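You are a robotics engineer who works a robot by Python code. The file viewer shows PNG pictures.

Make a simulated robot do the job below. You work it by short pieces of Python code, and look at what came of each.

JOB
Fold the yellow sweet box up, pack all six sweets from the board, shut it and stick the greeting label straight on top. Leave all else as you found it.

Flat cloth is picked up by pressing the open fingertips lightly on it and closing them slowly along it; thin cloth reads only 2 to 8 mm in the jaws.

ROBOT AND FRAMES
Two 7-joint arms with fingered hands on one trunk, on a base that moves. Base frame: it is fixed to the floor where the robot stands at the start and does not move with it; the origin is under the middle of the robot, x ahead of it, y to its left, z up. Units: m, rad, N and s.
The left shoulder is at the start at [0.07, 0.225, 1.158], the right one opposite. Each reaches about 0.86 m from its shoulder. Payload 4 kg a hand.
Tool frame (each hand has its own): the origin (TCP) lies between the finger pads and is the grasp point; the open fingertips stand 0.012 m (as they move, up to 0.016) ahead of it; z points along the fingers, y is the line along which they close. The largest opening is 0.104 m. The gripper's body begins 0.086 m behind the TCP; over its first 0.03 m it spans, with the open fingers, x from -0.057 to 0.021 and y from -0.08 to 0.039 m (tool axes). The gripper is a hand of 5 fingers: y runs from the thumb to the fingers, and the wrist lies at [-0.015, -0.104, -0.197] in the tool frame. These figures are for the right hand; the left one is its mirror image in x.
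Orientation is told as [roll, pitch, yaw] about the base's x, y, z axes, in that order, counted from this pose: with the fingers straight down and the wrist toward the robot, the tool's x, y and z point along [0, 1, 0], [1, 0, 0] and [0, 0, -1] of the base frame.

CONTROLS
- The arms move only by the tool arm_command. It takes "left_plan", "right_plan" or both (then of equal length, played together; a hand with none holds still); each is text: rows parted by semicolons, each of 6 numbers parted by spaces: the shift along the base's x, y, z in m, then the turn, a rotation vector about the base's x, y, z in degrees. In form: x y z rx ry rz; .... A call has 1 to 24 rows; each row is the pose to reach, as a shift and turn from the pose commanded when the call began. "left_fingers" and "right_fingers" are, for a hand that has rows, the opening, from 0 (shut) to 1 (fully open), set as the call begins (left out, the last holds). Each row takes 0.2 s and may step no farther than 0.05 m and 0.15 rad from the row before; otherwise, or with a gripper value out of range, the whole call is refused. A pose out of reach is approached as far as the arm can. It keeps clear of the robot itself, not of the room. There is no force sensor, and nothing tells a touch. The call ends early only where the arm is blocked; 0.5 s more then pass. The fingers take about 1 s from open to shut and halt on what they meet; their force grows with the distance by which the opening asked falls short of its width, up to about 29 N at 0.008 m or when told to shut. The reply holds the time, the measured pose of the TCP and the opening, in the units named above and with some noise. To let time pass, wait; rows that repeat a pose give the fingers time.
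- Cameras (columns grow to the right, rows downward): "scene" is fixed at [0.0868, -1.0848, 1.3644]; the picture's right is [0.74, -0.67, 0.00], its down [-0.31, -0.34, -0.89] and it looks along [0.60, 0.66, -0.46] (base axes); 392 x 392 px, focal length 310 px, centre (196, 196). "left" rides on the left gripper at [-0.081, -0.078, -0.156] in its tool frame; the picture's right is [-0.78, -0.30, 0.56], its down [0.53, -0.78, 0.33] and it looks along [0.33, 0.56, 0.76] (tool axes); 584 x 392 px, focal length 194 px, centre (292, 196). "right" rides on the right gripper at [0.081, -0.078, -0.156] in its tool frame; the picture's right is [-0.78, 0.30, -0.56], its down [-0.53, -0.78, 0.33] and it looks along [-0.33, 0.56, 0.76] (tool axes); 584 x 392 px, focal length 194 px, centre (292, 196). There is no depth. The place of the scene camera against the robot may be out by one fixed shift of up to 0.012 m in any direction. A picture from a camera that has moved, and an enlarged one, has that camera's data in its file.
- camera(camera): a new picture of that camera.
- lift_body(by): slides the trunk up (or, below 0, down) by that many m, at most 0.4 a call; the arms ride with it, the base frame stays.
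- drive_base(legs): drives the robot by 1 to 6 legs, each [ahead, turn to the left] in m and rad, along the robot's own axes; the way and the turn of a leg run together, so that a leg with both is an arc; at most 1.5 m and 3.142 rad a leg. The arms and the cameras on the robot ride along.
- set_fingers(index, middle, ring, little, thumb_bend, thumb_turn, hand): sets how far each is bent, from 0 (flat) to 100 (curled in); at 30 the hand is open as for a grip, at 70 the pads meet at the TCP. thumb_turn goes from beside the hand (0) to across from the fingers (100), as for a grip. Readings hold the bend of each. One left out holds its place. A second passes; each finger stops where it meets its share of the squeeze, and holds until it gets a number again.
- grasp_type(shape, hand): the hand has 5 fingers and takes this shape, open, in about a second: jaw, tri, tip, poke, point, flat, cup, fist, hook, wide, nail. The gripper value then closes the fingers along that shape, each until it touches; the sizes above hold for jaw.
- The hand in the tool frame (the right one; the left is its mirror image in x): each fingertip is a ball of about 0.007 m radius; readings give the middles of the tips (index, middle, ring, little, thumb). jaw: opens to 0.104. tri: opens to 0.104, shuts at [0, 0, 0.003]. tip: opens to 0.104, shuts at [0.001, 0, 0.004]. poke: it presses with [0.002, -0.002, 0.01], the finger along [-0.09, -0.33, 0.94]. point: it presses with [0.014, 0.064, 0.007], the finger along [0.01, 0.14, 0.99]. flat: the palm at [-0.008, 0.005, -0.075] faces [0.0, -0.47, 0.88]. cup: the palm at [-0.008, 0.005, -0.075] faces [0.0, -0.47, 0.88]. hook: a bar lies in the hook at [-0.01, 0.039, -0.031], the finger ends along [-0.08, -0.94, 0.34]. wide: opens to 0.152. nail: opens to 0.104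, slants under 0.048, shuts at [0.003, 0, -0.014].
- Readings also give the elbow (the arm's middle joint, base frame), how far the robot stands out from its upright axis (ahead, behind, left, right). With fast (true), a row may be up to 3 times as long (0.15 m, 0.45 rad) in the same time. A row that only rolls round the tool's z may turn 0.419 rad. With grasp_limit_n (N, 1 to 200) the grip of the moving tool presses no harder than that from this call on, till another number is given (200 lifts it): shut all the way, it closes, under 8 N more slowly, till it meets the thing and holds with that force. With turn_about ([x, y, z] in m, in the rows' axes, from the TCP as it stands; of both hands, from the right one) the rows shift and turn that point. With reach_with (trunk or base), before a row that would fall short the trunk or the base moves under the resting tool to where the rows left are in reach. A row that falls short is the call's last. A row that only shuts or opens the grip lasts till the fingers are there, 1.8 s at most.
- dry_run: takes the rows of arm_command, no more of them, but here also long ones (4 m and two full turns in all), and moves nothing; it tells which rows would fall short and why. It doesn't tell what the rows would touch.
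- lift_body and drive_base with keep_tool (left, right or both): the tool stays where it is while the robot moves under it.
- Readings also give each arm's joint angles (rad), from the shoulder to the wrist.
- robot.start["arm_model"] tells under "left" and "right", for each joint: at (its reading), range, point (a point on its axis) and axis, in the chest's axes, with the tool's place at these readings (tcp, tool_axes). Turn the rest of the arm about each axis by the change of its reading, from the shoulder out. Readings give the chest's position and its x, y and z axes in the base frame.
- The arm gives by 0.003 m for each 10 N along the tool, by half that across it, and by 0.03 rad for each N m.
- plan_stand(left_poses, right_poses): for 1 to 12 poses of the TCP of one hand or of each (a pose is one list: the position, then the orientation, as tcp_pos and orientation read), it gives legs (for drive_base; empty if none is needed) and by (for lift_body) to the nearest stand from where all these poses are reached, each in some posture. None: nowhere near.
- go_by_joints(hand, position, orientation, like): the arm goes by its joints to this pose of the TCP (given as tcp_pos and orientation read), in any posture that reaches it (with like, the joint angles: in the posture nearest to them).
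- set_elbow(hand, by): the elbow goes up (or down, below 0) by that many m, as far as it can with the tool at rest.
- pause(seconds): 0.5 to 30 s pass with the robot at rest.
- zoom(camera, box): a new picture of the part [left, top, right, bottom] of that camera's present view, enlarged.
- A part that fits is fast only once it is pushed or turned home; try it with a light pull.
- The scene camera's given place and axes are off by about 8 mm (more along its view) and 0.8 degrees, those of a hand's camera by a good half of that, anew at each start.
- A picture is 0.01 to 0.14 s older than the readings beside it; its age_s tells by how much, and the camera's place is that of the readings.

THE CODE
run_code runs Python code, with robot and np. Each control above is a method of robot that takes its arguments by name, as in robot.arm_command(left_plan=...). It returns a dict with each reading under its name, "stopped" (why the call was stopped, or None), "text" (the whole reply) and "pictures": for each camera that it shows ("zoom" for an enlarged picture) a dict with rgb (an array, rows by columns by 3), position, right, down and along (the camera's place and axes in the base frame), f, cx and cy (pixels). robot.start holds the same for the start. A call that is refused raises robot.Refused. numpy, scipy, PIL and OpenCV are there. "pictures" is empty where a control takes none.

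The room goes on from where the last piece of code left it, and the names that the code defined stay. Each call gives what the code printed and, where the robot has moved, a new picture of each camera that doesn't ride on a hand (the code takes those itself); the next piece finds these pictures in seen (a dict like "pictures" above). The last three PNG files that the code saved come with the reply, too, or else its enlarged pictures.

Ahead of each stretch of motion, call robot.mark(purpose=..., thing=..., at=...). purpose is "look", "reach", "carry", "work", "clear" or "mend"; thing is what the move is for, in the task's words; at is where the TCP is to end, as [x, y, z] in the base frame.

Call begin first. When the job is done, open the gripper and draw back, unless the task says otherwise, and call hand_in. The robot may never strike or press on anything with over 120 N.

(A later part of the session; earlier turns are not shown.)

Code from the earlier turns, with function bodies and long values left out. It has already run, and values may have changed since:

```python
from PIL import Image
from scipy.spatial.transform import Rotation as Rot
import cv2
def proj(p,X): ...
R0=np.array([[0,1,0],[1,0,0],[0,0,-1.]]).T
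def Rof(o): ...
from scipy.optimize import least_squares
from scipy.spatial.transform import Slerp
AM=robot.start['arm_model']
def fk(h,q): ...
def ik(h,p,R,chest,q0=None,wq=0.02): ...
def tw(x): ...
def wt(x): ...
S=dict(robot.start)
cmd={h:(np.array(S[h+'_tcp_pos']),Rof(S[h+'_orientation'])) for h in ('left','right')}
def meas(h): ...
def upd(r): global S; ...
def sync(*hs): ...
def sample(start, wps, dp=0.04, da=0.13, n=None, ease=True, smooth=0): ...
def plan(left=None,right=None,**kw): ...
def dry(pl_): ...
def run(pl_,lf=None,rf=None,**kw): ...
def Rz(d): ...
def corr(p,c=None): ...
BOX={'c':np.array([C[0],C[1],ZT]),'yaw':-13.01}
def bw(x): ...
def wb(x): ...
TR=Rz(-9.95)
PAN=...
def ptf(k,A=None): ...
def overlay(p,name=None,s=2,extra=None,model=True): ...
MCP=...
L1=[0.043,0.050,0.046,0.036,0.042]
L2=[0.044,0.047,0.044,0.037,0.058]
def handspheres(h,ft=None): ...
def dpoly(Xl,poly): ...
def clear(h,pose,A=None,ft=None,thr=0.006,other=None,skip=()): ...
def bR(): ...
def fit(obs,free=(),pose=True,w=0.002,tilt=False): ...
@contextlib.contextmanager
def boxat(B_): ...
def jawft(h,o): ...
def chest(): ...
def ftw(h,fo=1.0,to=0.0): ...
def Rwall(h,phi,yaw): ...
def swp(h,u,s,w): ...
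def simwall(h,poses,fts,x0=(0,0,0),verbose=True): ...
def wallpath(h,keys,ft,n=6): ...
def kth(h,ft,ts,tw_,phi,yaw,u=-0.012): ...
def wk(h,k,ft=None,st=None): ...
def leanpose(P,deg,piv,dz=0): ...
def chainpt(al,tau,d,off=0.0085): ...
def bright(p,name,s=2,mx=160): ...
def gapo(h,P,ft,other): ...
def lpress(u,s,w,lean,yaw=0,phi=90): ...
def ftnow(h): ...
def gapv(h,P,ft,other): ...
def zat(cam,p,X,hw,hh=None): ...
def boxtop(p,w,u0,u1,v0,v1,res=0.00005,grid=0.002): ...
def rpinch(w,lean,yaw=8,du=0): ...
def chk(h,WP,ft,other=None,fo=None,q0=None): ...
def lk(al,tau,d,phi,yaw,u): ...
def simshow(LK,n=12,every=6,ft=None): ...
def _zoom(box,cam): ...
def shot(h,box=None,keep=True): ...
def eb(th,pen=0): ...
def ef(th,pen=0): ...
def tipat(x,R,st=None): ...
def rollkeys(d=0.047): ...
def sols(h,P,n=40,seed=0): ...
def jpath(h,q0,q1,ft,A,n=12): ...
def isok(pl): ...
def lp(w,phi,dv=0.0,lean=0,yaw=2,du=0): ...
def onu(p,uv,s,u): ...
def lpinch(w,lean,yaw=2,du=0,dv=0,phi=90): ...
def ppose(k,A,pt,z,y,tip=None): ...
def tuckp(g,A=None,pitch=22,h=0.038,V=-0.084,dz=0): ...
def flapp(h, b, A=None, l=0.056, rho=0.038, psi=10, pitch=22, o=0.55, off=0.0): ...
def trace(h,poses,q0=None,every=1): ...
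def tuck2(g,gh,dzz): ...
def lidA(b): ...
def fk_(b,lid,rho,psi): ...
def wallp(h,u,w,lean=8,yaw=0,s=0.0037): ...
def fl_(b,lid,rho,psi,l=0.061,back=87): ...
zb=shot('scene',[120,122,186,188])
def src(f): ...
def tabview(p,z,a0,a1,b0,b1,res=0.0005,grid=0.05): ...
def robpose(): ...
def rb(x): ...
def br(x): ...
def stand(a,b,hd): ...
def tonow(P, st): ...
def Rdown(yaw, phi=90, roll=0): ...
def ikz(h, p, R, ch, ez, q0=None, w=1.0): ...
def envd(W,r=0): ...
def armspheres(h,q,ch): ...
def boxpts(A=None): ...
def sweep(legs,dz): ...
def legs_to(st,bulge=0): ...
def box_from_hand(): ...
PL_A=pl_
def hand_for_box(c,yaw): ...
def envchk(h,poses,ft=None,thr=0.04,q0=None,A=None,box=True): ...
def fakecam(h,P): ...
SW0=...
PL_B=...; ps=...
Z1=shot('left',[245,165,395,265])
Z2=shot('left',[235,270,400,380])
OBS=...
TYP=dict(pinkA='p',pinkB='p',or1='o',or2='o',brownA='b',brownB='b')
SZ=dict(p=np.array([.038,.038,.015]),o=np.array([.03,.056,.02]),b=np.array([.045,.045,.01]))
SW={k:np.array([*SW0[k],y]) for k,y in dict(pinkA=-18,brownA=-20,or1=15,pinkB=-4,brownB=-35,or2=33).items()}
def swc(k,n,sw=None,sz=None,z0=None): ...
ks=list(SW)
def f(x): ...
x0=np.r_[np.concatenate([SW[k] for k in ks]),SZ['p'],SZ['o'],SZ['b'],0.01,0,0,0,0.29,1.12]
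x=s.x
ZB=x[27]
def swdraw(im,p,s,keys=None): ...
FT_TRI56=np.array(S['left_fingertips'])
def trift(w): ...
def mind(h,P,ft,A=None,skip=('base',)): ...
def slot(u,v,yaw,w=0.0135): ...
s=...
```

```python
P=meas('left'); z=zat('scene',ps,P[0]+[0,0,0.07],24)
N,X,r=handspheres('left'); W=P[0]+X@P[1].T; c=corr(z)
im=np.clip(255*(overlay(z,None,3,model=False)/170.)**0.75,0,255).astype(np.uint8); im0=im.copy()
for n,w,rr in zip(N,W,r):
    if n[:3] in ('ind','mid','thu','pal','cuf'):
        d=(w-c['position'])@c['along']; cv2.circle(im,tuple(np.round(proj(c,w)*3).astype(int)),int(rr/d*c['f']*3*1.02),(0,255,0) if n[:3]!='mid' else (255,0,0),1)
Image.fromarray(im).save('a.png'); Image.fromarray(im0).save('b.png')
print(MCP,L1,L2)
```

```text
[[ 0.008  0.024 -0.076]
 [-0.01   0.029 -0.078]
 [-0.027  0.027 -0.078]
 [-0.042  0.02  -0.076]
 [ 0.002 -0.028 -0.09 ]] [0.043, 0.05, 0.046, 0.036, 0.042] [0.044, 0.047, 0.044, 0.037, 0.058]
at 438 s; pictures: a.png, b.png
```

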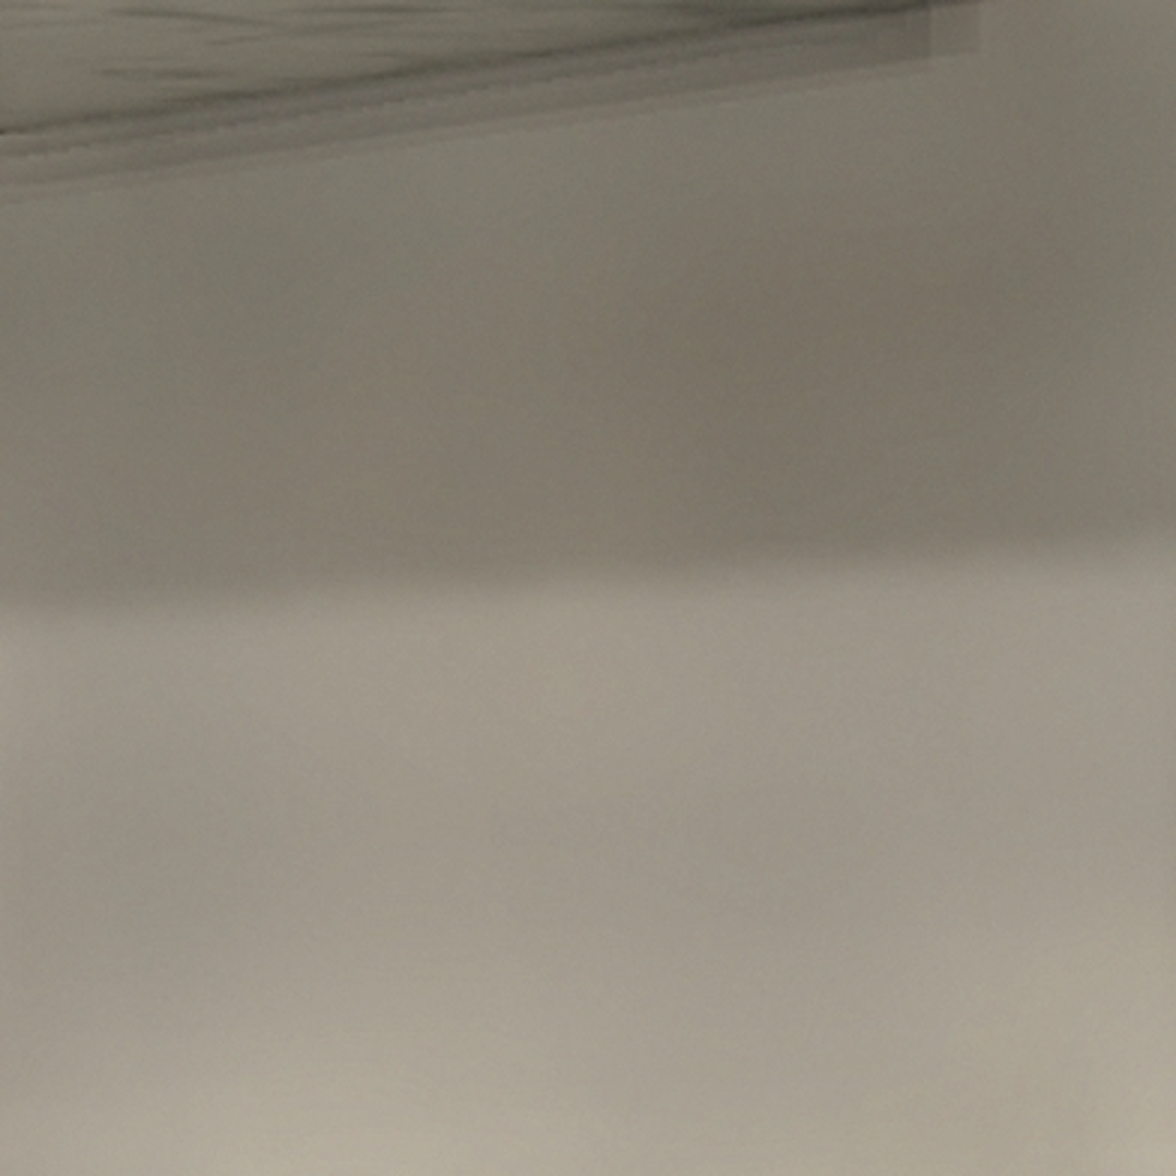

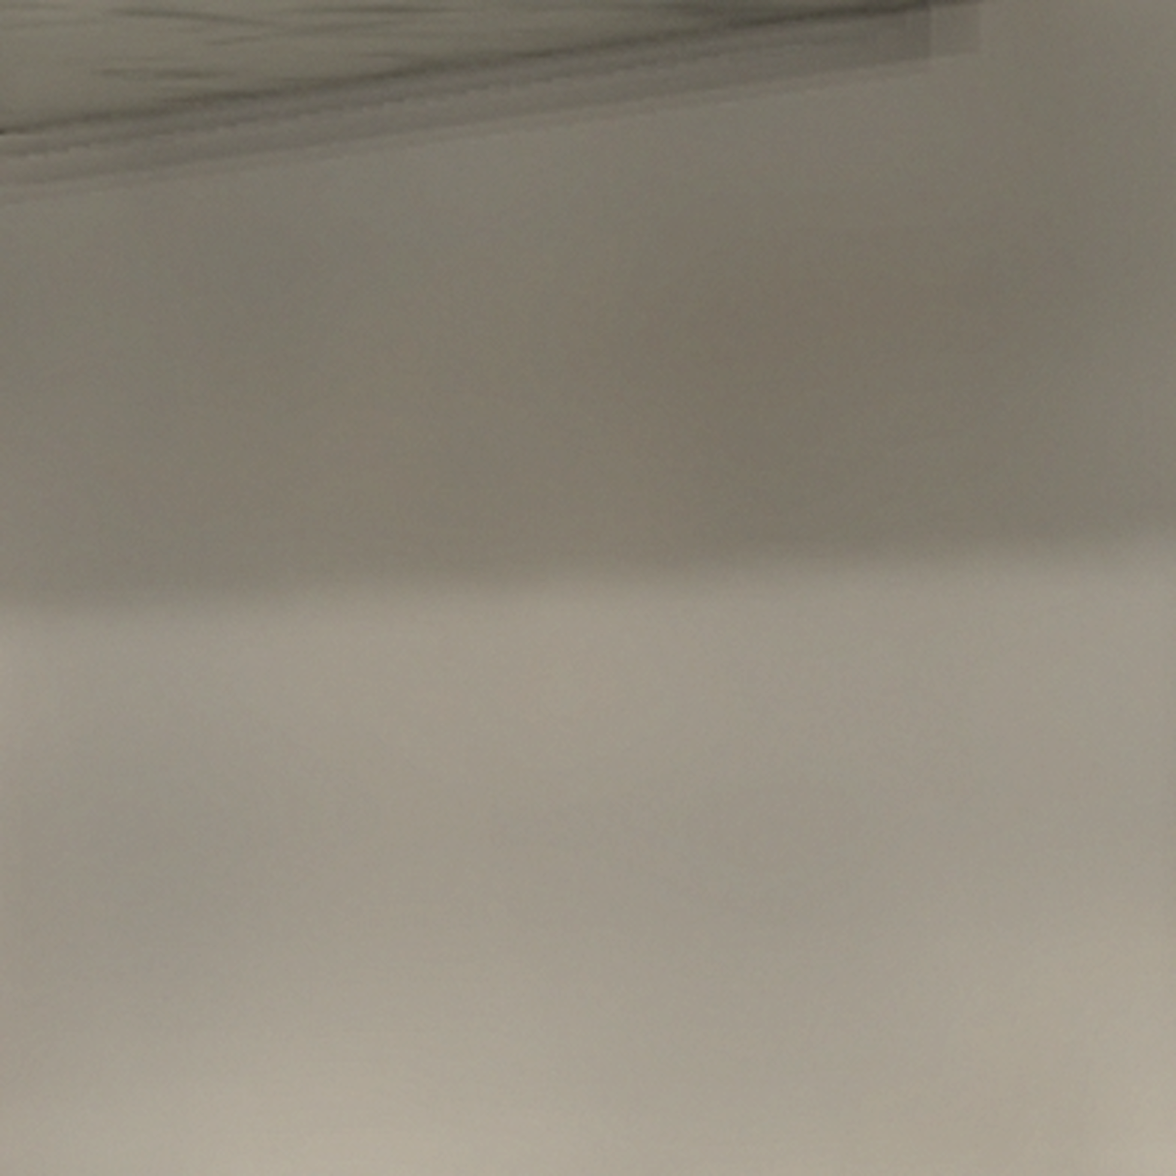

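```python
PS0=shot('scene')
z=zat('scene',PS0,P[0]+[0,0,0.07],24); c=corr(z)
im=np.clip(255*(overlay(z,None,3,model=False)/170.)**0.75,0,255).astype(np.uint8); im0=im.copy()
for n,w,rr in zip(N,W,r):
    if n[:3] in ('ind','mid','thu','pal','cuf'):
        d=(w-c['position'])@c['along']; cv2.circle(im,tuple(np.round(proj(c,w)*3).astype(int)),int(rr/d*c['f']*3*1.02),(0,255,0) if n[:3]!='mid' else (255,0,0),1)
Image.fromarray(im).save('a.png'); Image.fromarray(im0).save('b.png'); ZH=z
```

```text
at 438 s; pictures: a.png, b.png
```

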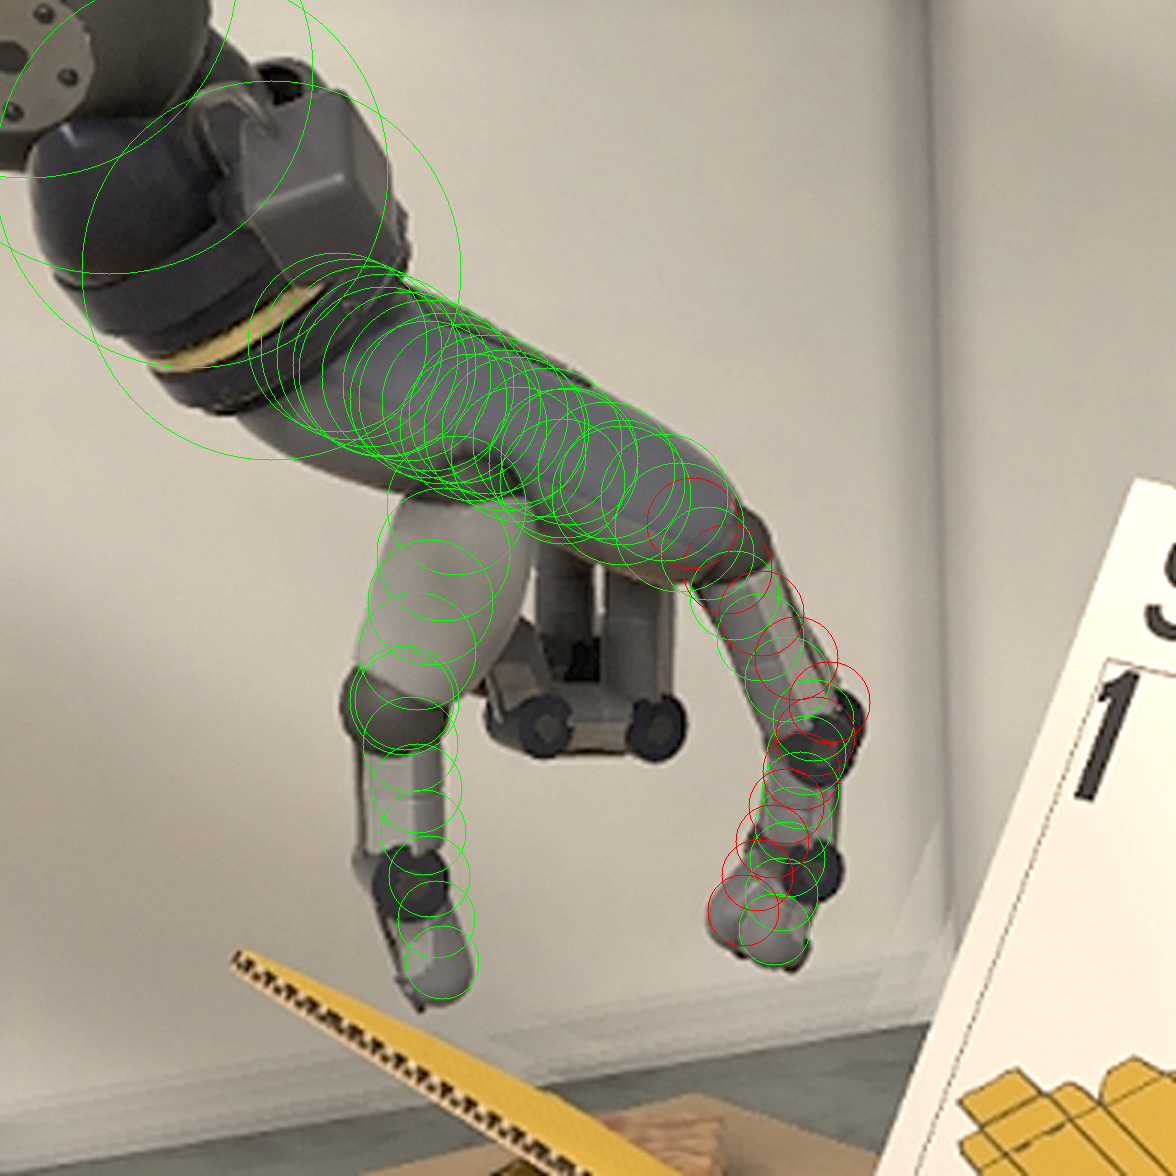

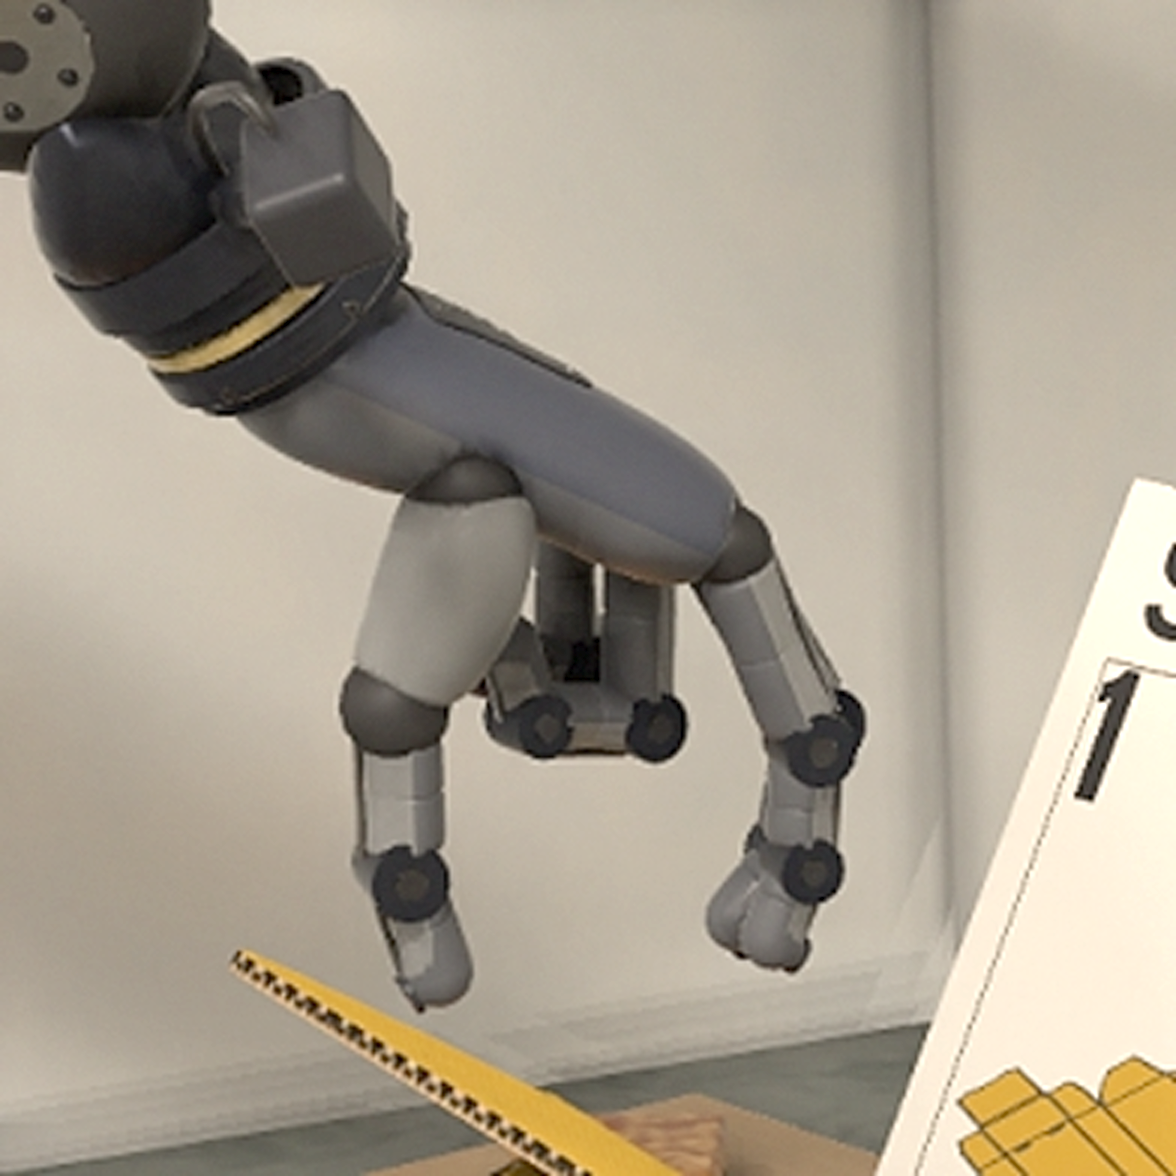

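```python
def slot(u,v,yaw,phi=90,w=None,wd=0.039):
    R=Rdown(yaw+BOX['yaw']+9.95,phi); ft=trift(wd); low=max((ft[i]@R.T)[2]*-1 for i in (0,1,4))+0.007
    return (bw([u,v,(0.002+low+0.001) if w is None else w]),R)
for wd in (0.03,0.039):
  for phi in (75,70,65,60):
    s=''
    for u in (0.025,0.03,0.035,0.04,0.045):
        d,n=mind('left',slot(u,-0.015,0,phi,wd=wd),trift(wd+0.008)); s+=' | %.3f %3.0f %-12s'%(u,d*1000,n)
    print(wd,phi,s)
ch=chest()
for yw in (0,-10,-20):
  for (u,v,phi) in ((0.033,-0.075,65),(0.033,0.045,65),(-0.022,-0.075,90),(-0.022,0.045,90)):
    s=''
    for dz in (0,0.09):
        P=slot(u,v,yw,phi); P=(P[0]+[0,0,dz]-(bR()@[0.04,0,0] if dz and u>0 else 0),P[1]); q,e,pts,m=ikz('left',*P,ch,-0.08); s+=' | %s e%.0f el%s wr%s'%(np.round(q,1),e*1000,np.round(wt(pts[3]),2),np.round(br(pts[5]),2))
    print(yw,u,v,s,mind('left',slot(u,v,yw,phi),trift(0.047)))
```

```text
0.03 75  | 0.025  -2 mid1-back    | 0.030  -7 mid1-back    | 0.035  -9 mid-back     | 0.040  -8 mid1-lid     | 0.045  -9 ind-back    
0.03 70  | 0.025   3 mid1-back    | 0.030  -2 mid1-back    | 0.035  -7 mid1-back    | 0.040  -9 mid-back     | 0.045  -9 mid-back    
0.03 65  | 0.025   7 mid1-lid     | 0.030   2 mid1-lid     | 0.035  -3 mid1-lid     | 0.040  -8 mid1-lid     | 0.045  -9 mid-back    
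0.03 60  | 0.025   6 cuff-front   | 0.030   5 cuff-front   | 0.035   2 mid1-lid     | 0.040  -3 mid1-lid     | 0.045  -8 mid1-lid    
0.039 75  | 0.025  -4 mid1-back    | 0.030  -9 mid1-back    | 0.035  -9 mid-back     | 0.040 -10 mid1-lid     | 0.045  -9 ind-back    
0.039 70  | 0.025   1 mid1-lid     | 0.030  -4 mid1-lid     | 0.035  -9 mid1-lid     | 0.040  -9 mid-back     | 0.045 -10 mid1-lid    
0.039 65  | 0.025   5 mid1-lid     | 0.030   0 mid1-lid     | 0.035  -5 mid1-lid     | 0.040  -9 mid1-lid     | 0.045  -9 mid-back    
0.039 60  | 0.025   8 cuff-front   | 0.030   5 mid1-lid     | 0.035  -0 mid1-lid     | 0.040  -5 mid1-lid     | 0.045  -9 mid-lid     
0 0.033 -0.075  | [ 1.3 -0.2 -2.   1.6  0.4 -1.8  2.2] e0 el[0.1  0.83 0.28] wr[ 0.3  -0.14  0.98] | [ 1.6 -0.3 -1.9  1.8  0.7 -2.   2.2] e0 el[0.1  0.81 0.35] wr[ 0.26 -0.15  1.07] (np.float64(-0.0027950982090529522), 'mid1-lid')
0 0.033 0.045  | [ 1.4  0.1 -2.1  2.   0.3 -2.   2.3] e0 el[0.14 0.92 0.28] wr[ 0.27 -0.03  0.98] | [ 0.4  0.  -1.2  2.2 -0.8 -2.   0.9] e0 el[-0.05  0.94  0.06] wr[ 0.23 -0.04  1.07] (np.float64(-0.002795098209052855), 'mid1-lid')
0 -0.022 -0.075  | [ 1.3 -0.1 -1.8  1.6  0.8 -1.7  2.1] e0 el[0.11 0.85 0.28] wr[ 0.32 -0.14  1.03] | [ 1.3 -0.1 -1.5  1.7  0.7 -1.9  1.9] e0 el[0.11 0.85 0.28] wr[ 0.32 -0.14  1.12] (np.float64(0.005668161989781109), 'thumb1-front')
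0 -0.022 0.045  | [ 1.3  0.2 -1.9  2.1  0.7 -1.8  2.2] e0 el[0.14 0.95 0.28] wr[ 0.29 -0.02  1.03] | [ 1.3  0.2 -1.6  2.2  0.8 -2.   2. ] e0 el[0.15 0.96 0.28] wr[ 0.29 -0.02  1.12] (np.float64(0.005668161989781137), 'thumb1-front')
-10 0.033 -0.075  | [ 1.3 -0.1 -2.   1.7  0.3 -1.7  2.1] e0 el[0.11 0.85 0.28] wr[ 0.3  -0.11  0.98] | [ 1.4 -0.1 -1.8  1.9  0.3 -2.   1.9] e0 el[0.11 0.85 0.28] wr[ 0.26 -0.12  1.07] (np.float64(-0.003877480137003832), 'mid1-lid')
-10 0.033 0.045  | [ 1.4  0.2 -2.1  2.1  0.2 -1.8  2.2] e0 el[0.14 0.95 0.28] wr[0.27 0.   0.98] | [ 0.6  0.2 -1.3  2.3 -0.5 -2.   1.1] e1 el[0.02 0.98 0.09] wr[ 0.23 -0.    1.07] (np.float64(-0.0038774801370037625), 'mid1-lid')
-10 -0.022 -0.075  | [ 1.3 -0.1 -1.8  1.7  0.7 -1.6  2. ] e0 el[0.12 0.87 0.28] wr[ 0.32 -0.12  1.03] | [ 1.3 -0.1 -1.5  1.8  0.7 -1.8  1.8] e0 el[0.12 0.87 0.28] wr[ 0.32 -0.12  1.12] (np.float64(0.0054875118989534295), 'thumb1-front')
-10 -0.022 0.045  | [ 1.3  0.2 -1.9  2.1  0.6 -1.7  2. ] e0 el[0.15 0.97 0.28] wr[ 0.29 -0.01  1.03] | [ 1.3  0.3 -1.6  2.2  0.7 -1.9  1.9] e0 el[0.15 0.98 0.28] wr[ 0.29 -0.01  1.12] (np.float64(0.005487511898953457), 'thumb1-front')
-20 0.033 -0.075  | [ 1.4 -0.  -2.   1.8  0.2 -1.6  2. ] e0 el[0.13 0.88 0.28] wr[ 0.3  -0.08  0.98] | [ 1.3 -0.  -1.8  2.   0.2 -1.8  1.8] e0 el[0.13 0.88 0.28] wr[ 0.26 -0.09  1.07] (np.float64(-0.00384233380530601), 'mid1-lid')
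-20 0.033 0.045  | [ 1.4  0.3 -2.1  2.1  0.  -1.7  2. ] e0 el[0.15 0.99 0.28] wr[0.27 0.03 0.98] | [ 1.3  0.3 -1.8  2.4  0.2 -1.9  1.8] e0 el[0.15 0.99 0.28] wr[0.24 0.03 1.07] (np.float64(-0.003842333805305927), 'mid1-lid')
-20 -0.022 -0.075  | [ 1.3 -0.  -1.8  1.8  0.7 -1.5  1.8] e0 el[0.13 0.88 0.28] wr[ 0.32 -0.1   1.03] | [ 1.3 -0.  -1.5  1.9  0.7 -1.7  1.6] e0 el[0.13 0.89 0.28] wr[ 0.32 -0.1   1.12] (np.float64(0.0035050211191540726), 'ind1-inR')
-20 -0.022 0.045  | [ 1.3  0.3 -1.9  2.1  0.5 -1.6  1.9] e0 el[0.15 0.99 0.28] wr[0.29 0.01 1.03] | [ 1.3  0.3 -1.6  2.2  0.7 -1.8  1.7] e0 el[0.15 1.   0.28] wr[0.29 0.01 1.12] (np.float64(0.006541411604151694), 'thumb1-front')
at 438 s; pictures: none, as the robot has not moved
```

```python
def gp(k,dyaw=0,dz=0,phi=90,zc=0.0078):
    a,b,y=SW[k]; R=Rdown(y+dyaw,phi); wd=SZ[TYP[k]][0]
    return (tw([a,b,ZB+zc+dz+(wd/2+0.007)*np.cos(np.radians(phi))])-R@[0,0,0.0033],R)
G=gp('pinkB'); PRE=gp('pinkB',dz=0.06)
M1=(tw([0.16,1.02,0.15]),Rdown(-20)); M2=(bw([-0.045,0.14,0.125]),Rdown(-25)); H1=(bw([-0.02,-0.012,0.10]),Rdown(-15,80)); SL=slot(0.027,-0.012,-5,64)
pl=plan(left=[PRE,M1,M2,H1,SL]); print(isok(pl)); dry(pl)
q0=np.array(S['left_joint angles'])
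for ez in (-0.06,-0.10,-0.14):
    q1,e,pts,m=ikz('left',*PRE,chest(),ez); print(ez,np.round(q1,2),np.round(wt(pts[3]),2))
    cp,cR=chest(); print('   ',[np.round(wt(cp+cR@fk('left',q0+(q1-q0)*t)[0]),3).tolist() for t in (0.25,0.5,0.75)])
```

```text
(False, 'left hand would fall short: row 10, 11, 12, 13, 14, 15, 16, 17, 18, 19, 20, 21, 22, 23 (row 10: joint 4 at its end (1 is at the shoulder); short by 0.014 m and ')
dry(23 rows): left hand would fall short: row 10, 11, 12, 13, 14, 15, 16, 17, 18, 19, 20, 21, 22, 23 (row 10: joint 4 at its end (1 is at the shoulder); short by 0.014 m and 0.0 rad; another posture of the arm reaches the last pose; with reach_with the robot looks for a place from which the rows are in reach)
left fingertips at the last pose, as now bent (base frame): [[0.67, -0.317, 0.858], [0.675, -0.3, 0.858], [0.618, -0.266, 0.893], [0.618, -0.254, 0.898], [0.61, -0.289, 0.827]]
-0.06 [ 0.86  1.29 -0.9   1.4   1.22 -0.9   0.29] [-0.01  1.27  0.3 ]
    [[0.359, 1.261, 0.129], [0.343, 1.287, 0.104], [0.357, 1.248, 0.075]]
-0.1 [ 0.6   1.18 -0.48  1.4   1.1  -1.03  0.22] [-0.01  1.26  0.26]
    [[0.361, 1.259, 0.131], [0.346, 1.287, 0.109], [0.358, 1.253, 0.08]]
-0.14 [ 0.49  1.05 -0.19  1.4   0.96 -1.16  0.13] [-0.01  1.24  0.22]
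    [[0.361, 1.263, 0.134], [0.345, 1.294, 0.111], [0.357, 1.259, 0.081]]
at 438 s; pictures: scene
```

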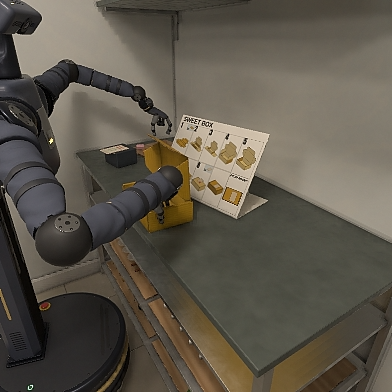

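```python
cp,cR=chest(); SH=cp+cR@np.array(AM['left']['point'][1]); print('shoulder',wt(SH))
for q4 in (2.3,2.4,2.51,0.3,0.1): 
    pts=fk('left',[0.8,1,-0.5,q4,1,-1,0])[2]; print(q4,round(np.linalg.norm(pts[5]-pts[1]),3),end='; ')
print()
PRE=gp('pinkA',90,dz=0.075)
for ez in (-0.10,-0.14):
    q1,e,pts,m=ikz('left',*PRE,chest(),ez); print(ez,np.round(q1,2),np.round(wt(pts[3]),2))
    for t in (0.2,0.4,0.6,0.8):
        a,R_,pts=fk('left',q0+(q1-q0)*t); print('    ',np.round(wt(cp+cR@a),3),'wrist',np.round(wt(cp+cR@pts[5]),3),'z',np.round(TR.T@cR@R_[:,2],2))
def ytab(yb): return yb+BOX['yaw']+9.95
def carrypath(v,u,phi,wd,yw=0):
    SL=slot(u,v,yw,phi,wd=wd)
    return [(tw([0.215,1.03,0.115]),Rdown(-5)),(tw([0.16,0.86,0.105]),Rdown(-8)),(bw([-0.062,0.125,0.103]),Rdown(ytab(-3))),(bw([-0.045,min(v+0.03,0.06),0.100]),Rdown(ytab(yw-3),87)),
            (bw([-0.022 if u<0 else -0.012,v,0.06]),Rdown(ytab(yw),90 if u<0 else 80),0.025),SL+(0.015,)]
qs=ikz('left',*gp('pinkB',dz=0.07),chest(),-0.12)[0]
for B_ in (dict(c=tw([0.10,0.635,0]),yaw=-2-9.95,tilt=np.zeros(3)),dict(c=tw([0.105,0.58,0]),yaw=-15-9.95,tilt=np.zeros(3)),dict(c=tw([0.11,0.57,0]),yaw=-8-9.95,tilt=np.zeros(3))):
  with boxat(B_):
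    print('BOX',np.round(wt(BOX['c']),3),BOX['yaw']+9.95,{k:round(v,3) for k,v in envd(bw(boxpts())).items()})
    for v,u,phi in ((-0.072,0.028,64),(0.05,0.028,64),(-0.072,-0.021,90)):
        poses=sample(gp('pinkB',dz=0.07),carrypath(v,u,phi,0.035))
        q=qs.copy(); mx=[]
        for P in poses:
            q,e,ea,pts=ik('left',*P,chest(),q); mx.append(np.r_[q,e,wt(pts[3])[2]])
        mx=np.array(mx); print('  v',v,'n',len(poses),'q2min %.2f q3min %.2f q4max %.2f q6min %.2f q7max %.2f emax %.3f elbowz %.2f..%.2f'%(mx[:,1].min(),mx[:,2].min(),mx[:,3].max(),mx[:,5].min(),mx[:,6].max(),mx[:,7].max(),mx[:,8].min(),mx[:,8].max()))
        envchk('left',poses,trift(0.035),thr=0.025,q0=qs)
```

```text
shoulder [-0.1742  0.9956  0.3568]
2.3 0.299; 2.4 0.27; 2.51 0.238; 0.3 0.639; 0.1 0.641; 
-0.1 [ 0.38  1.23 -0.23  1.51  0.59 -1.65  1.44] [-0.03  1.28  0.26]
     [0.355 1.25  0.128] wrist [0.257 1.234 0.328] z [-0.04  0.03 -1.  ]
     [0.327 1.305 0.122] wrist [0.241 1.262 0.324] z [-0.06  0.02 -1.  ]
     [0.307 1.33  0.107] wrist [0.236 1.267 0.31 ] z [-0.07 -0.   -1.  ]
     [0.302 1.328 0.094] wrist [0.245 1.25  0.296] z [-0.05 -0.02 -1.  ]
-0.14 [ 0.33  1.08 -0.02  1.51  0.42 -1.72  1.31] [-0.03  1.26  0.22]
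     [0.357 1.256 0.131] wrist [0.256 1.237 0.33 ] z [-0.02  0.05 -1.  ]
     [0.328 1.315 0.126] wrist [0.237 1.267 0.325] z [-0.04  0.05 -1.  ]
     [0.307 1.341 0.11 ] wrist [0.232 1.273 0.309] z [-0.05  0.03 -1.  ]
     [0.303 1.336 0.096] wrist [0.243 1.254 0.295] z [-0.04  0.01 -1.  ]
BOX [0.1   0.635 0.   ] -2.0 {'card': np.float64(0.041), 'disp': np.float64(0.334), 'wall': np.float64(0.668), 'table': np.float64(0.0)}
  v -0.072 n 26 q2min -0.23 q3min -2.03 q4max 2.49 q6min -1.99 q7max 2.22 emax 0.002 elbowz 0.15..0.31
left end q [ 1.35 -0.23 -2.03  1.6   0.45 -1.86  2.22] elbow [0.1  0.82 0.28] {'hand-table': (3, 25), 'hand-base': (1, 25), 'hand-front': (11, 25), 'hand-back': (7, 25), 'hand-lid': (5, 25), 'hand-earFL': (21, 14), 'hand-outL': (19, 14), 'hand-topL': (19, 14), 'hand-inL': (19, 14), 'hand-flapL': (13, 15), 'hand-earBR': (25, 25), 'hand-topR': (21, 24), 'hand-inR': (21, 25), 'hand-flapR': (15, 22), 'arm-disp': (19, 11), 'arm-tuck': (20, 24)}
  v 0.05 n 23 q2min 0.08 q3min -2.10 q4max 2.49 q6min -1.99 q7max 2.29 emax 0.001 elbowz 0.15..0.30
left end q [ 1.35  0.08 -2.1   2.02  0.31 -1.98  2.29] elbow [0.14 0.92 0.28] {'hand-table': (3, 22), 'hand-base': (1, 22), 'hand-front': (11, 22), 'hand-back': (7, 22), 'hand-lid': (5, 22), 'hand-earFL': (21, 14), 'hand-earBL': (16, 22), 'hand-outL': (19, 22), 'hand-topL': (12, 22), 'hand-inL': (12, 22), 'hand-flapL': (12, 19), 'arm-disp': (22, 10)}
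  v -0.072 n 25 q2min -0.12 q3min -1.79 q4max 2.49 q6min -1.99 q7max 2.19 emax 0.001 elbowz 0.15..0.31
left end q [ 1.3  -0.12 -1.79  1.66  0.71 -1.73  2.06] elbow [0.11 0.86 0.26] {'hand-table': (3, 24), 'hand-base': (1, 24), 'hand-front': (9, 24), 'hand-earFL': (22, 14), 'hand-outL': (20, 14), 'hand-topL': (19, 14), 'hand-inL': (19, 14), 'hand-flapL': (14, 14), 'hand-earBR': (25, 24), 'hand-topR': (21, 24), 'hand-inR': (21, 24), 'hand-flapR': (15, 21), 'arm-disp': (21, 10), 'arm-tuck': (17, 22)}
BOX [0.105 0.58  0.   ] -15.0 {'card': np.float64(0.032), 'disp': np.float64(0.375), 'wall': np.float64(0.71), 'table': np.float64(0.0)}
  v -0.072 n 26 q2min -0.19 q3min -1.79 q4max 2.43 q6min -1.99 q7max 1.79 emax 0.000 elbowz 0.13..0.29
left end q [ 1.08 -0.19 -1.79  1.53  0.02 -1.72  1.79] elbow [0.07 0.84 0.2 ] {'hand-table': (3, 25), 'hand-base': (1, 25), 'hand-front': (11, 25), 'hand-back': (7, 25), 'hand-lid': (5, 25), 'hand-earFL': (22, 14), 'hand-outL': (19, 14), 'hand-topL': (19, 14), 'hand-inL': (20, 14), 'hand-flapL': (10, 15), 'hand-earBR': (25, 25), 'hand-topR': (21, 24), 'hand-inR': (21, 25), 'hand-flapR': (15, 22), 'arm-disp': (6, 11)}
  v 0.05 n 23 q2min 0.18 q3min -1.73 q4max 2.43 q6min -1.99 q7max 1.71 emax 0.000 elbowz 0.13..0.29
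left end q [ 1.01  0.19 -1.73  1.92 -0.12 -1.75  1.71] elbow [0.1  0.96 0.18] {'hand-table': (3, 22), 'hand-base': (1, 22), 'hand-front': (11, 22), 'hand-back': (7, 22), 'hand-lid': (5, 22), 'hand-earFL': (21, 14), 'hand-earBL': (16, 22), 'hand-outL': (19, 14), 'hand-topL': (12, 22), 'hand-inL': (12, 22), 'hand-flapL': (9, 15), 'arm-disp': (5, 11)}
  v -0.072 n 25 q2min -0.18 q3min -1.54 q4max 2.43 q6min -1.99 q7max 1.61 emax 0.000 elbowz 0.13..0.29
left end q [ 1.02 -0.17 -1.54  1.56  0.37 -1.73  1.61] elbow [0.07 0.85 0.19] {'hand-table': (3, 24), 'hand-base': (1, 24), 'hand-front': (9, 24), 'hand-earFL': (21, 14), 'hand-outL': (19, 14), 'hand-topL': (19, 14), 'hand-inL': (19, 14), 'hand-flapL': (15, 15), 'hand-earBR': (25, 24), 'hand-topR': (21, 24), 'hand-inR': (21, 24), 'hand-flapR': (15, 21), 'arm-disp': (4, 11)}
BOX [0.11 0.57 0.  ] -8.0 {'card': np.float64(0.038), 'disp': np.float64(0.391), 'wall': np.float64(0.726), 'table': np.float64(0.0)}
  v -0.072 n 27 q2min -0.30 q3min -1.90 q4max 2.43 q6min -1.99 q7max 1.96 emax 0.000 elbowz 0.13..0.29
left end q [ 1.21 -0.3  -1.9   1.38  0.24 -1.74  1.96] elbow [0.07 0.81 0.24] {'hand-table': (3, 26), 'hand-base': (1, 26), 'hand-front': (11, 26), 'hand-back': (7, 26), 'hand-lid': (5, 26), 'hand-earFL': (21, 15), 'hand-outL': (20, 15), 'hand-topL': (19, 15), 'hand-inL': (19, 15), 'hand-flapL': (16, 15), 'hand-earBR': (25, 26), 'hand-topR': (21, 25), 'hand-inR': (21, 25), 'hand-flapR': (15, 23), 'arm-disp': (8, 11)}
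  v 0.05 n 24 q2min 0.05 q3min -1.91 q4max 2.43 q6min -1.99 q7max 2.00 emax 0.000 elbowz 0.13..0.29
left end q [ 1.21  0.05 -1.91  1.84  0.13 -1.85  2.  ] elbow [0.12 0.91 0.23] {'hand-table': (3, 23), 'hand-base': (1, 23), 'hand-front': (11, 23), 'hand-back': (7, 23), 'hand-lid': (5, 23), 'hand-earFL': (22, 15), 'hand-earBL': (16, 23), 'hand-outL': (19, 23), 'hand-topL': (12, 23), 'hand-inL': (12, 23), 'hand-flapL': (12, 20), 'arm-disp': (7, 11)}
  v -0.072 n 26 q2min -0.24 q3min -1.65 q4max 2.43 q6min -1.99 q7max 1.86 emax 0.000 elbowz 0.13..0.29
left end q [ 1.16 -0.24 -1.65  1.43  0.55 -1.69  1.79] elbow [0.08 0.82 0.23] {'hand-table': (3, 25), 'hand-base': (1, 25), 'hand-front': (9, 25), 'hand-earFL': (22, 15), 'hand-outL': (19, 15), 'hand-topL': (19, 15), 'hand-inL': (19, 15), 'hand-flapL': (11, 15), 'hand-earBR': (25, 25), 'hand-topR': (21, 25), 'hand-inR': (21, 25), 'hand-flapR': (15, 22), 'arm-disp': (6, 11)}
at 438 s; pictures: none, as the robot has not moved
```

```python
def dense(start,poses,k=2):
    out=[]; prev=start
    for P in poses:
        sl=Slerp([0,1],Rot.from_matrix([prev[1],P[1]]))
        out+=[(prev[0]+(P[0]-prev[0])*t,sl(t).as_matrix()) for t in np.arange(1,k+1)/k]; prev=P
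    return out
chp0=list(S['chest position'])
def summ(h,start,poses,q0,ft,thr=0.03,skip=('hand-table','hand-base','hand-earFL','hand-earBL','hand-earBR','hand-earFR','hand-outL','hand-outR')):
    q=np.array(q0); mx=[]; best={}
    for i,P in enumerate(dense(start,poses)):
        q,e,ea,pts=ik(h,*P,chest(),q); mx.append(np.r_[q,e,wt(pts[3])[2]])
        N,X,r=handspheres(h,ft); Xa,ra=armspheres(h,q,chest()); ra=ra-0.008
        for nm,W,rr in (('hand',P[0]+X@P[1].T,r),('arm',Xa,ra)):
            d=envd(W,rr); Xb=wb(W)
            if np.abs(Xb[:,1]).min()<0.25:
                for k in PAN:
                    R,t=ptf(k); d[k]=(dpoly((Xb-t)@R,PAN[k][3])-rr).min()
            for k,v in d.items():
                if v<best.get(nm+'-'+k,(1,))[0]: best[nm+'-'+k]=(v,i//2)
    mx=np.array(mx)
    print('  n%d q1 %.2f..%.2f q2 %.2f..%.2f q3min %.2f q4 %.2f..%.2f q6min %.2f q7max %.2f emax %.3f elbowz %.2f..%.2f'%(len(poses),mx[:,0].min(),mx[:,0].max(),mx[:,1].min(),mx[:,1].max(),mx[:,2].min(),mx[:,3].min(),mx[:,3].max(),mx[:,5].min(),mx[:,6].max(),mx[:,7].max(),mx[:,8].min(),mx[:,8].max()),{k:(round(v[0]*1000),v[1]) for k,v in best.items() if v[0]<thr and k not in skip})
    return q
try:
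  for dz in (0.03,0.06):
    S['chest position']=[chp0[0],chp0[1],chp0[2]+dz]
    print('dz',dz,'brownB',[(phi,round(ikz('left',*gp('brownB',90,phi=phi),chest(),-0.1)[1],4),round(ikz('left',*gp('brownB',90,phi=phi),chest(),-0.1)[0][3],2)) for phi in (90,88)],'or2',round(ikz('left',*gp('or2'),chest(),-0.1)[0][3],2))
    for ez in (-0.04,-0.10):
        st=gp('pinkA',90,dz=0.07); qs=ikz('left',*st,chest(),ez)[0]; print(' ez',ez,np.round(qs,2))
        for v,u,phi in ((-0.072,0.028,64),(0.05,0.028,64)):
            poses=sample(st,carrypath(v,u,phi,0.035)); summ('left',st,poses,qs,trift(0.035),thr=0.05,skip=[ 'hand-'+k for k in PAN]+['hand-table'])
finally: S['chest position']=chp0
```

```text
dz 0.03 brownB [(90, np.float64(0.0), np.float64(0.37)), (88, np.float64(0.0), np.float64(0.47))] or2 0.75
 ez -0.04 [ 0.87  1.4  -1.06  1.48  0.82 -1.42  1.67]
  n30 q1 0.81..1.31 q2 -0.22..1.58 q3min -2.03 q4 1.51..2.47 q6min -1.99 q7max 2.18 emax 0.000 elbowz 0.22..0.38 {'hand-card': (47, 14), 'hand-disp': (21, 6), 'arm-front': (28, 29), 'arm-tuck': (28, 28), 'arm-flapL': (37, 29), 'arm-topR': (50, 29), 'arm-inR': (50, 29)}
  n27 q1 0.81..1.30 q2 0.11..1.58 q3min -2.09 q4 1.51..2.47 q6min -1.99 q7max 2.25 emax 0.000 elbowz 0.21..0.38 {'hand-card': (47, 14), 'hand-disp': (21, 6), 'arm-front': (28, 26), 'arm-earFL': (46, 26), 'arm-outL': (47, 26), 'arm-topL': (45, 26), 'arm-inL': (45, 26)}
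 ez -0.1 [ 0.36  1.24 -0.32  1.48  0.61 -1.56  1.51]
  n30 q1 0.02..1.31 q2 -0.22..1.58 q3min -2.03 q4 1.51..2.47 q6min -1.99 q7max 2.18 emax 0.000 elbowz 0.16..0.39 {'hand-card': (47, 14), 'hand-disp': (21, 6), 'arm-disp': (32, 16), 'arm-front': (28, 29), 'arm-tuck': (28, 28), 'arm-flapL': (37, 29), 'arm-topR': (50, 29), 'arm-inR': (50, 29)}
  n27 q1 0.02..1.30 q2 0.11..1.58 q3min -2.09 q4 1.51..2.47 q6min -1.99 q7max 2.25 emax 0.000 elbowz 0.15..0.39 {'hand-card': (47, 14), 'hand-disp': (21, 6), 'arm-disp': (30, 16), 'arm-front': (28, 26), 'arm-earFL': (46, 26), 'arm-outL': (47, 26), 'arm-topL': (45, 26), 'arm-inL': (45, 26)}
dz 0.06 brownB [(90, np.float64(0.0022), np.float64(0.12)), (88, np.float64(0.0), np.float64(0.22))] or2 0.65
 ez -0.04 [ 0.98  1.38 -1.26  1.44  0.83 -1.34  1.73]
  n30 q1 0.91..1.19 q2 -0.20..1.55 q3min -2.01 q4 1.46..2.43 q6min -1.99 q7max 2.13 emax 0.000 elbowz 0.24..0.40 {'hand-card': (47, 14), 'hand-disp': (21, 6), 'arm-front': (28, 29), 'arm-tuck': (37, 25), 'arm-flapL': (42, 29), 'arm-topR': (50, 29), 'arm-inR': (50, 29)}
  n27 q1 0.90..1.17 q2 0.14..1.55 q3min -2.05 q4 1.48..2.43 q6min -1.99 q7max 2.17 emax 0.000 elbowz 0.24..0.40 {'hand-card': (47, 14), 'hand-disp': (21, 6), 'arm-front': (28, 26), 'arm-earFL': (46, 26), 'arm-outL': (47, 26), 'arm-topL': (45, 26), 'arm-inL': (45, 26)}
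 ez -0.1 [ 0.38  1.24 -0.44  1.44  0.62 -1.48  1.57]
  n30 q1 0.13..1.19 q2 -0.20..1.52 q3min -2.01 q4 1.46..2.43 q6min -1.99 q7max 2.13 emax 0.000 elbowz 0.16..0.39 {'hand-card': (47, 14), 'hand-disp': (21, 6), 'arm-disp': (45, 17), 'arm-front': (28, 29), 'arm-tuck': (37, 25), 'arm-flapL': (42, 29), 'arm-topR': (50, 29), 'arm-inR': (50, 29)}
  n27 q1 0.13..1.17 q2 0.14..1.52 q3min -2.05 q4 1.48..2.43 q6min -1.99 q7max 2.17 emax 0.000 elbowz 0.16..0.39 {'hand-card': (47, 14), 'hand-disp': (21, 6), 'arm-disp': (44, 17), 'arm-front': (28, 26), 'arm-earFL': (46, 26), 'arm-outL': (47, 26), 'arm-topL': (45, 26), 'arm-inL': (45, 26)}
at 438 s; pictures: none, as the robot has not moved
```

```python
pr=shot('right'); ps=shot('scene',[70,110,220,260])
fit([(ps,3,{'cutBR':(963,863),'cutFR':(627,961),'lidRf':(925,373),'tuckL':(603,190),'flapL':(582,319),'frontL':(411,594)}),
     (pr,2,{'frontL':(682,195),'frontR':(598,405),'cutFR':(492,445),'flapL':(897,213),'flapR':(1068,477),'lidLf':(980,266)})],free=['front','lid'],tilt=False)
p0,Rr=cmd['right']; fo=jawft('right',0.2)
print(wb(p0))
for d in ([0,0,0],[0,0,0.022],[0,0,0.045],[-0.005,-0.01,0.06],[-0.01,-0.04,0.065],[-0.01,-0.07,0.06],[-0.01,-0.11,0.05]):
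    print(d,clear('right',(p0+bR()@d,Rr),None,fo,thr=0.012))
```

```text
box in table [0.1001 0.6323 0.    ] yaw rel -1.93 tilt [0. 0. 0.] {'front': 85.0, 'lid': 3.6} res mm [('cutBR', 1.9), ('cutFR', 0.4), ('lidRf', 0.8), ('tuckL', 1.3), ('flapL', 0.6), ('frontL', 3.1), ('frontL', 1.6), ('frontR', 0.9), ('cutFR', 0.8), ('flapL', 2.1), ('flapR', 0.6), ('lidLf', 1.1)]
[-0.0419 -0.1108  0.0394]
[0, 0, 0] ind1-front 12, thumb-earFR 5, thumb-outR 2, ind-inR 9
[0, 0, 0.022] thumb-earFR 5, thumb-outR 2, thumb-topR 7, ind-inR 9
[0, 0, 0.045] thumb-earFR 8, thumb-outR 5, thumb-topR 5, thumb-inR 11
[-0.005, -0.01, 0.06] 
[-0.01, -0.04, 0.065] 
[-0.01, -0.07, 0.06] 
[-0.01, -0.11, 0.05]
at 438 s; pictures: 799_zoom.png
```

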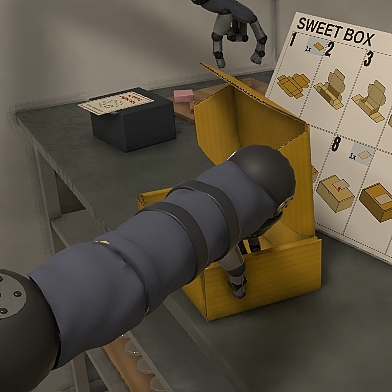

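```python
p0,Rr=cmd['right']
robot.mark(purpose='clear',thing='yellow sweet box',at=[float(x) for x in p0+[0,0,0.045]])
run({'right':[(p0,Rr),(p0+bR()@[0,-0.002,0.0],Rr)]},rf=0.26)
print(S['right_fingertips'])
if S['right_gripper_width']>0.02:
    upd(robot.lift_body(by=0.045)); sync()
    print(S['chest position'],wb(cmd['right'][0]))
    PRE=gp('pinkA',90,dz=0.07)
    q0=np.array(S['left_joint angles']); q1,e,pts,m=ikz('left',*PRE,chest(),-0.07); print(np.round(q1,2),e,np.round(wt(pts[3]),2))
    cp,cR=chest()
    for t in (0.2,0.4,0.6,0.8):
        a,R_,pts=fk('left',q0+(q1-q0)*t); N,X,r=handspheres('left'); Xa,ra=armspheres('left',q0+(q1-q0)*t,chest())
        print('    ',np.round(wt(cp+cR@a),3),{k:round(v,3) for k,v in envd(np.r_[cp+cR@a+X@(cR@R_).T,Xa],np.r_[r,ra-0.008]).items()})
    def ori(R): return [float(x) for x in Rot.from_matrix(R@R0.T).as_euler('xyz')]
    print(ori(PRE[1]),np.abs(Rof(ori(PRE[1]))-PRE[1]).max())
```

```text
right T [0.055  0.5208 0.0402] err mm [ 0.7 -0.1  0.8] deg 0.33 w 0.0285 q [ 0.68  1.05 -0.9   1.97  1.77 -1.12 -1.35]
[[0.0065, 0.0199, 0.0041], [-0.0109, 0.0216, 0.004], [-0.0277, 0.0217, 0.0001], [-0.0423, 0.0227, -0.012], [-0.0004, -0.0213, 0.0033]]
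[0.2536, -0.0519, 1.2234] [-0.0408 -0.1136  0.0848]
[ 0.53  1.33 -0.66  1.47  0.72 -1.45  1.63] 9.253567295319228e-08 [-0.03  1.29  0.33]
     [0.353 1.254 0.162] {'card': np.float64(0.252), 'disp': np.float64(0.12), 'wall': np.float64(0.078), 'table': np.float64(0.149)}
     [0.321 1.309 0.145] {'card': np.float64(0.293), 'disp': np.float64(0.106), 'wall': np.float64(0.059), 'table': np.float64(0.132)}
     [0.299 1.332 0.119] {'card': np.float64(0.314), 'disp': np.float64(0.093), 'wall': np.float64(0.033), 'table': np.float64(0.105)}
     [0.297 1.328 0.096] {'card': np.float64(0.312), 'disp': np.float64(0.081), 'wall': np.float64(0.031), 'table': np.float64(0.083)}
[0.0, 0.0, 1.0615247847519087] 2.220446049250313e-16
at 441 s; pictures: scene
```

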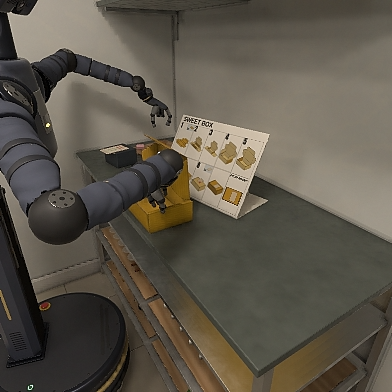

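```python
PRE=gp('pinkA',90,dz=0.07); PRE=(PRE[0]+TR@[-0.004,-0.012,0],PRE[1])
q1,e,pts,m=ikz('left',*PRE,chest(),-0.075)
robot.mark(purpose='reach',thing='pink sweet',at=[float(x) for x in gp('pinkA',90)[0]])
r=upd(robot.go_by_joints(hand='left',position=[float(x) for x in PRE[0]],orientation=ori(PRE[1]),like=[float(x) for x in q1]))
cmd['left']=PRE; print(np.round(q1,2),S['left_joint angles'],wt(meas('left')[0]),wt(PRE[0]),wt(S['left_elbow']),S['clock'],S['chest position'])
PL_C=shot('left'); Image.fromarray(swdraw(overlay(PL_C,None,2,model=False),PL_C,2)).save('a.png')
Z3=zat('left',PL_C,tw([*SW['brownB'][:2],0.02]),54,36); Z4=zat('left',PL_C,tw([*SW['pinkA'][:2],0.02]),66,44)
Image.fromarray(swdraw(overlay(Z3,None,2,model=False),Z3,2)).save('b.png'); Image.fromarray(swdraw(overlay(Z4,None,2,model=False),Z4,2)).save('c.png')
```

```text
[ 0.48  1.32 -0.6   1.51  0.7  -1.49  1.65] [-0.918, 1.946, 0.288, 1.508, 1.141, -1.077, 1.969] [0.3114 1.2926 0.0909] [0.3107 1.2927 0.0912] [0.0132 1.2577 0.4649] 444.6 [0.2534, -0.0519, 1.2235]
at 445 s; pictures: scene, a.png, b.png, c.png
```

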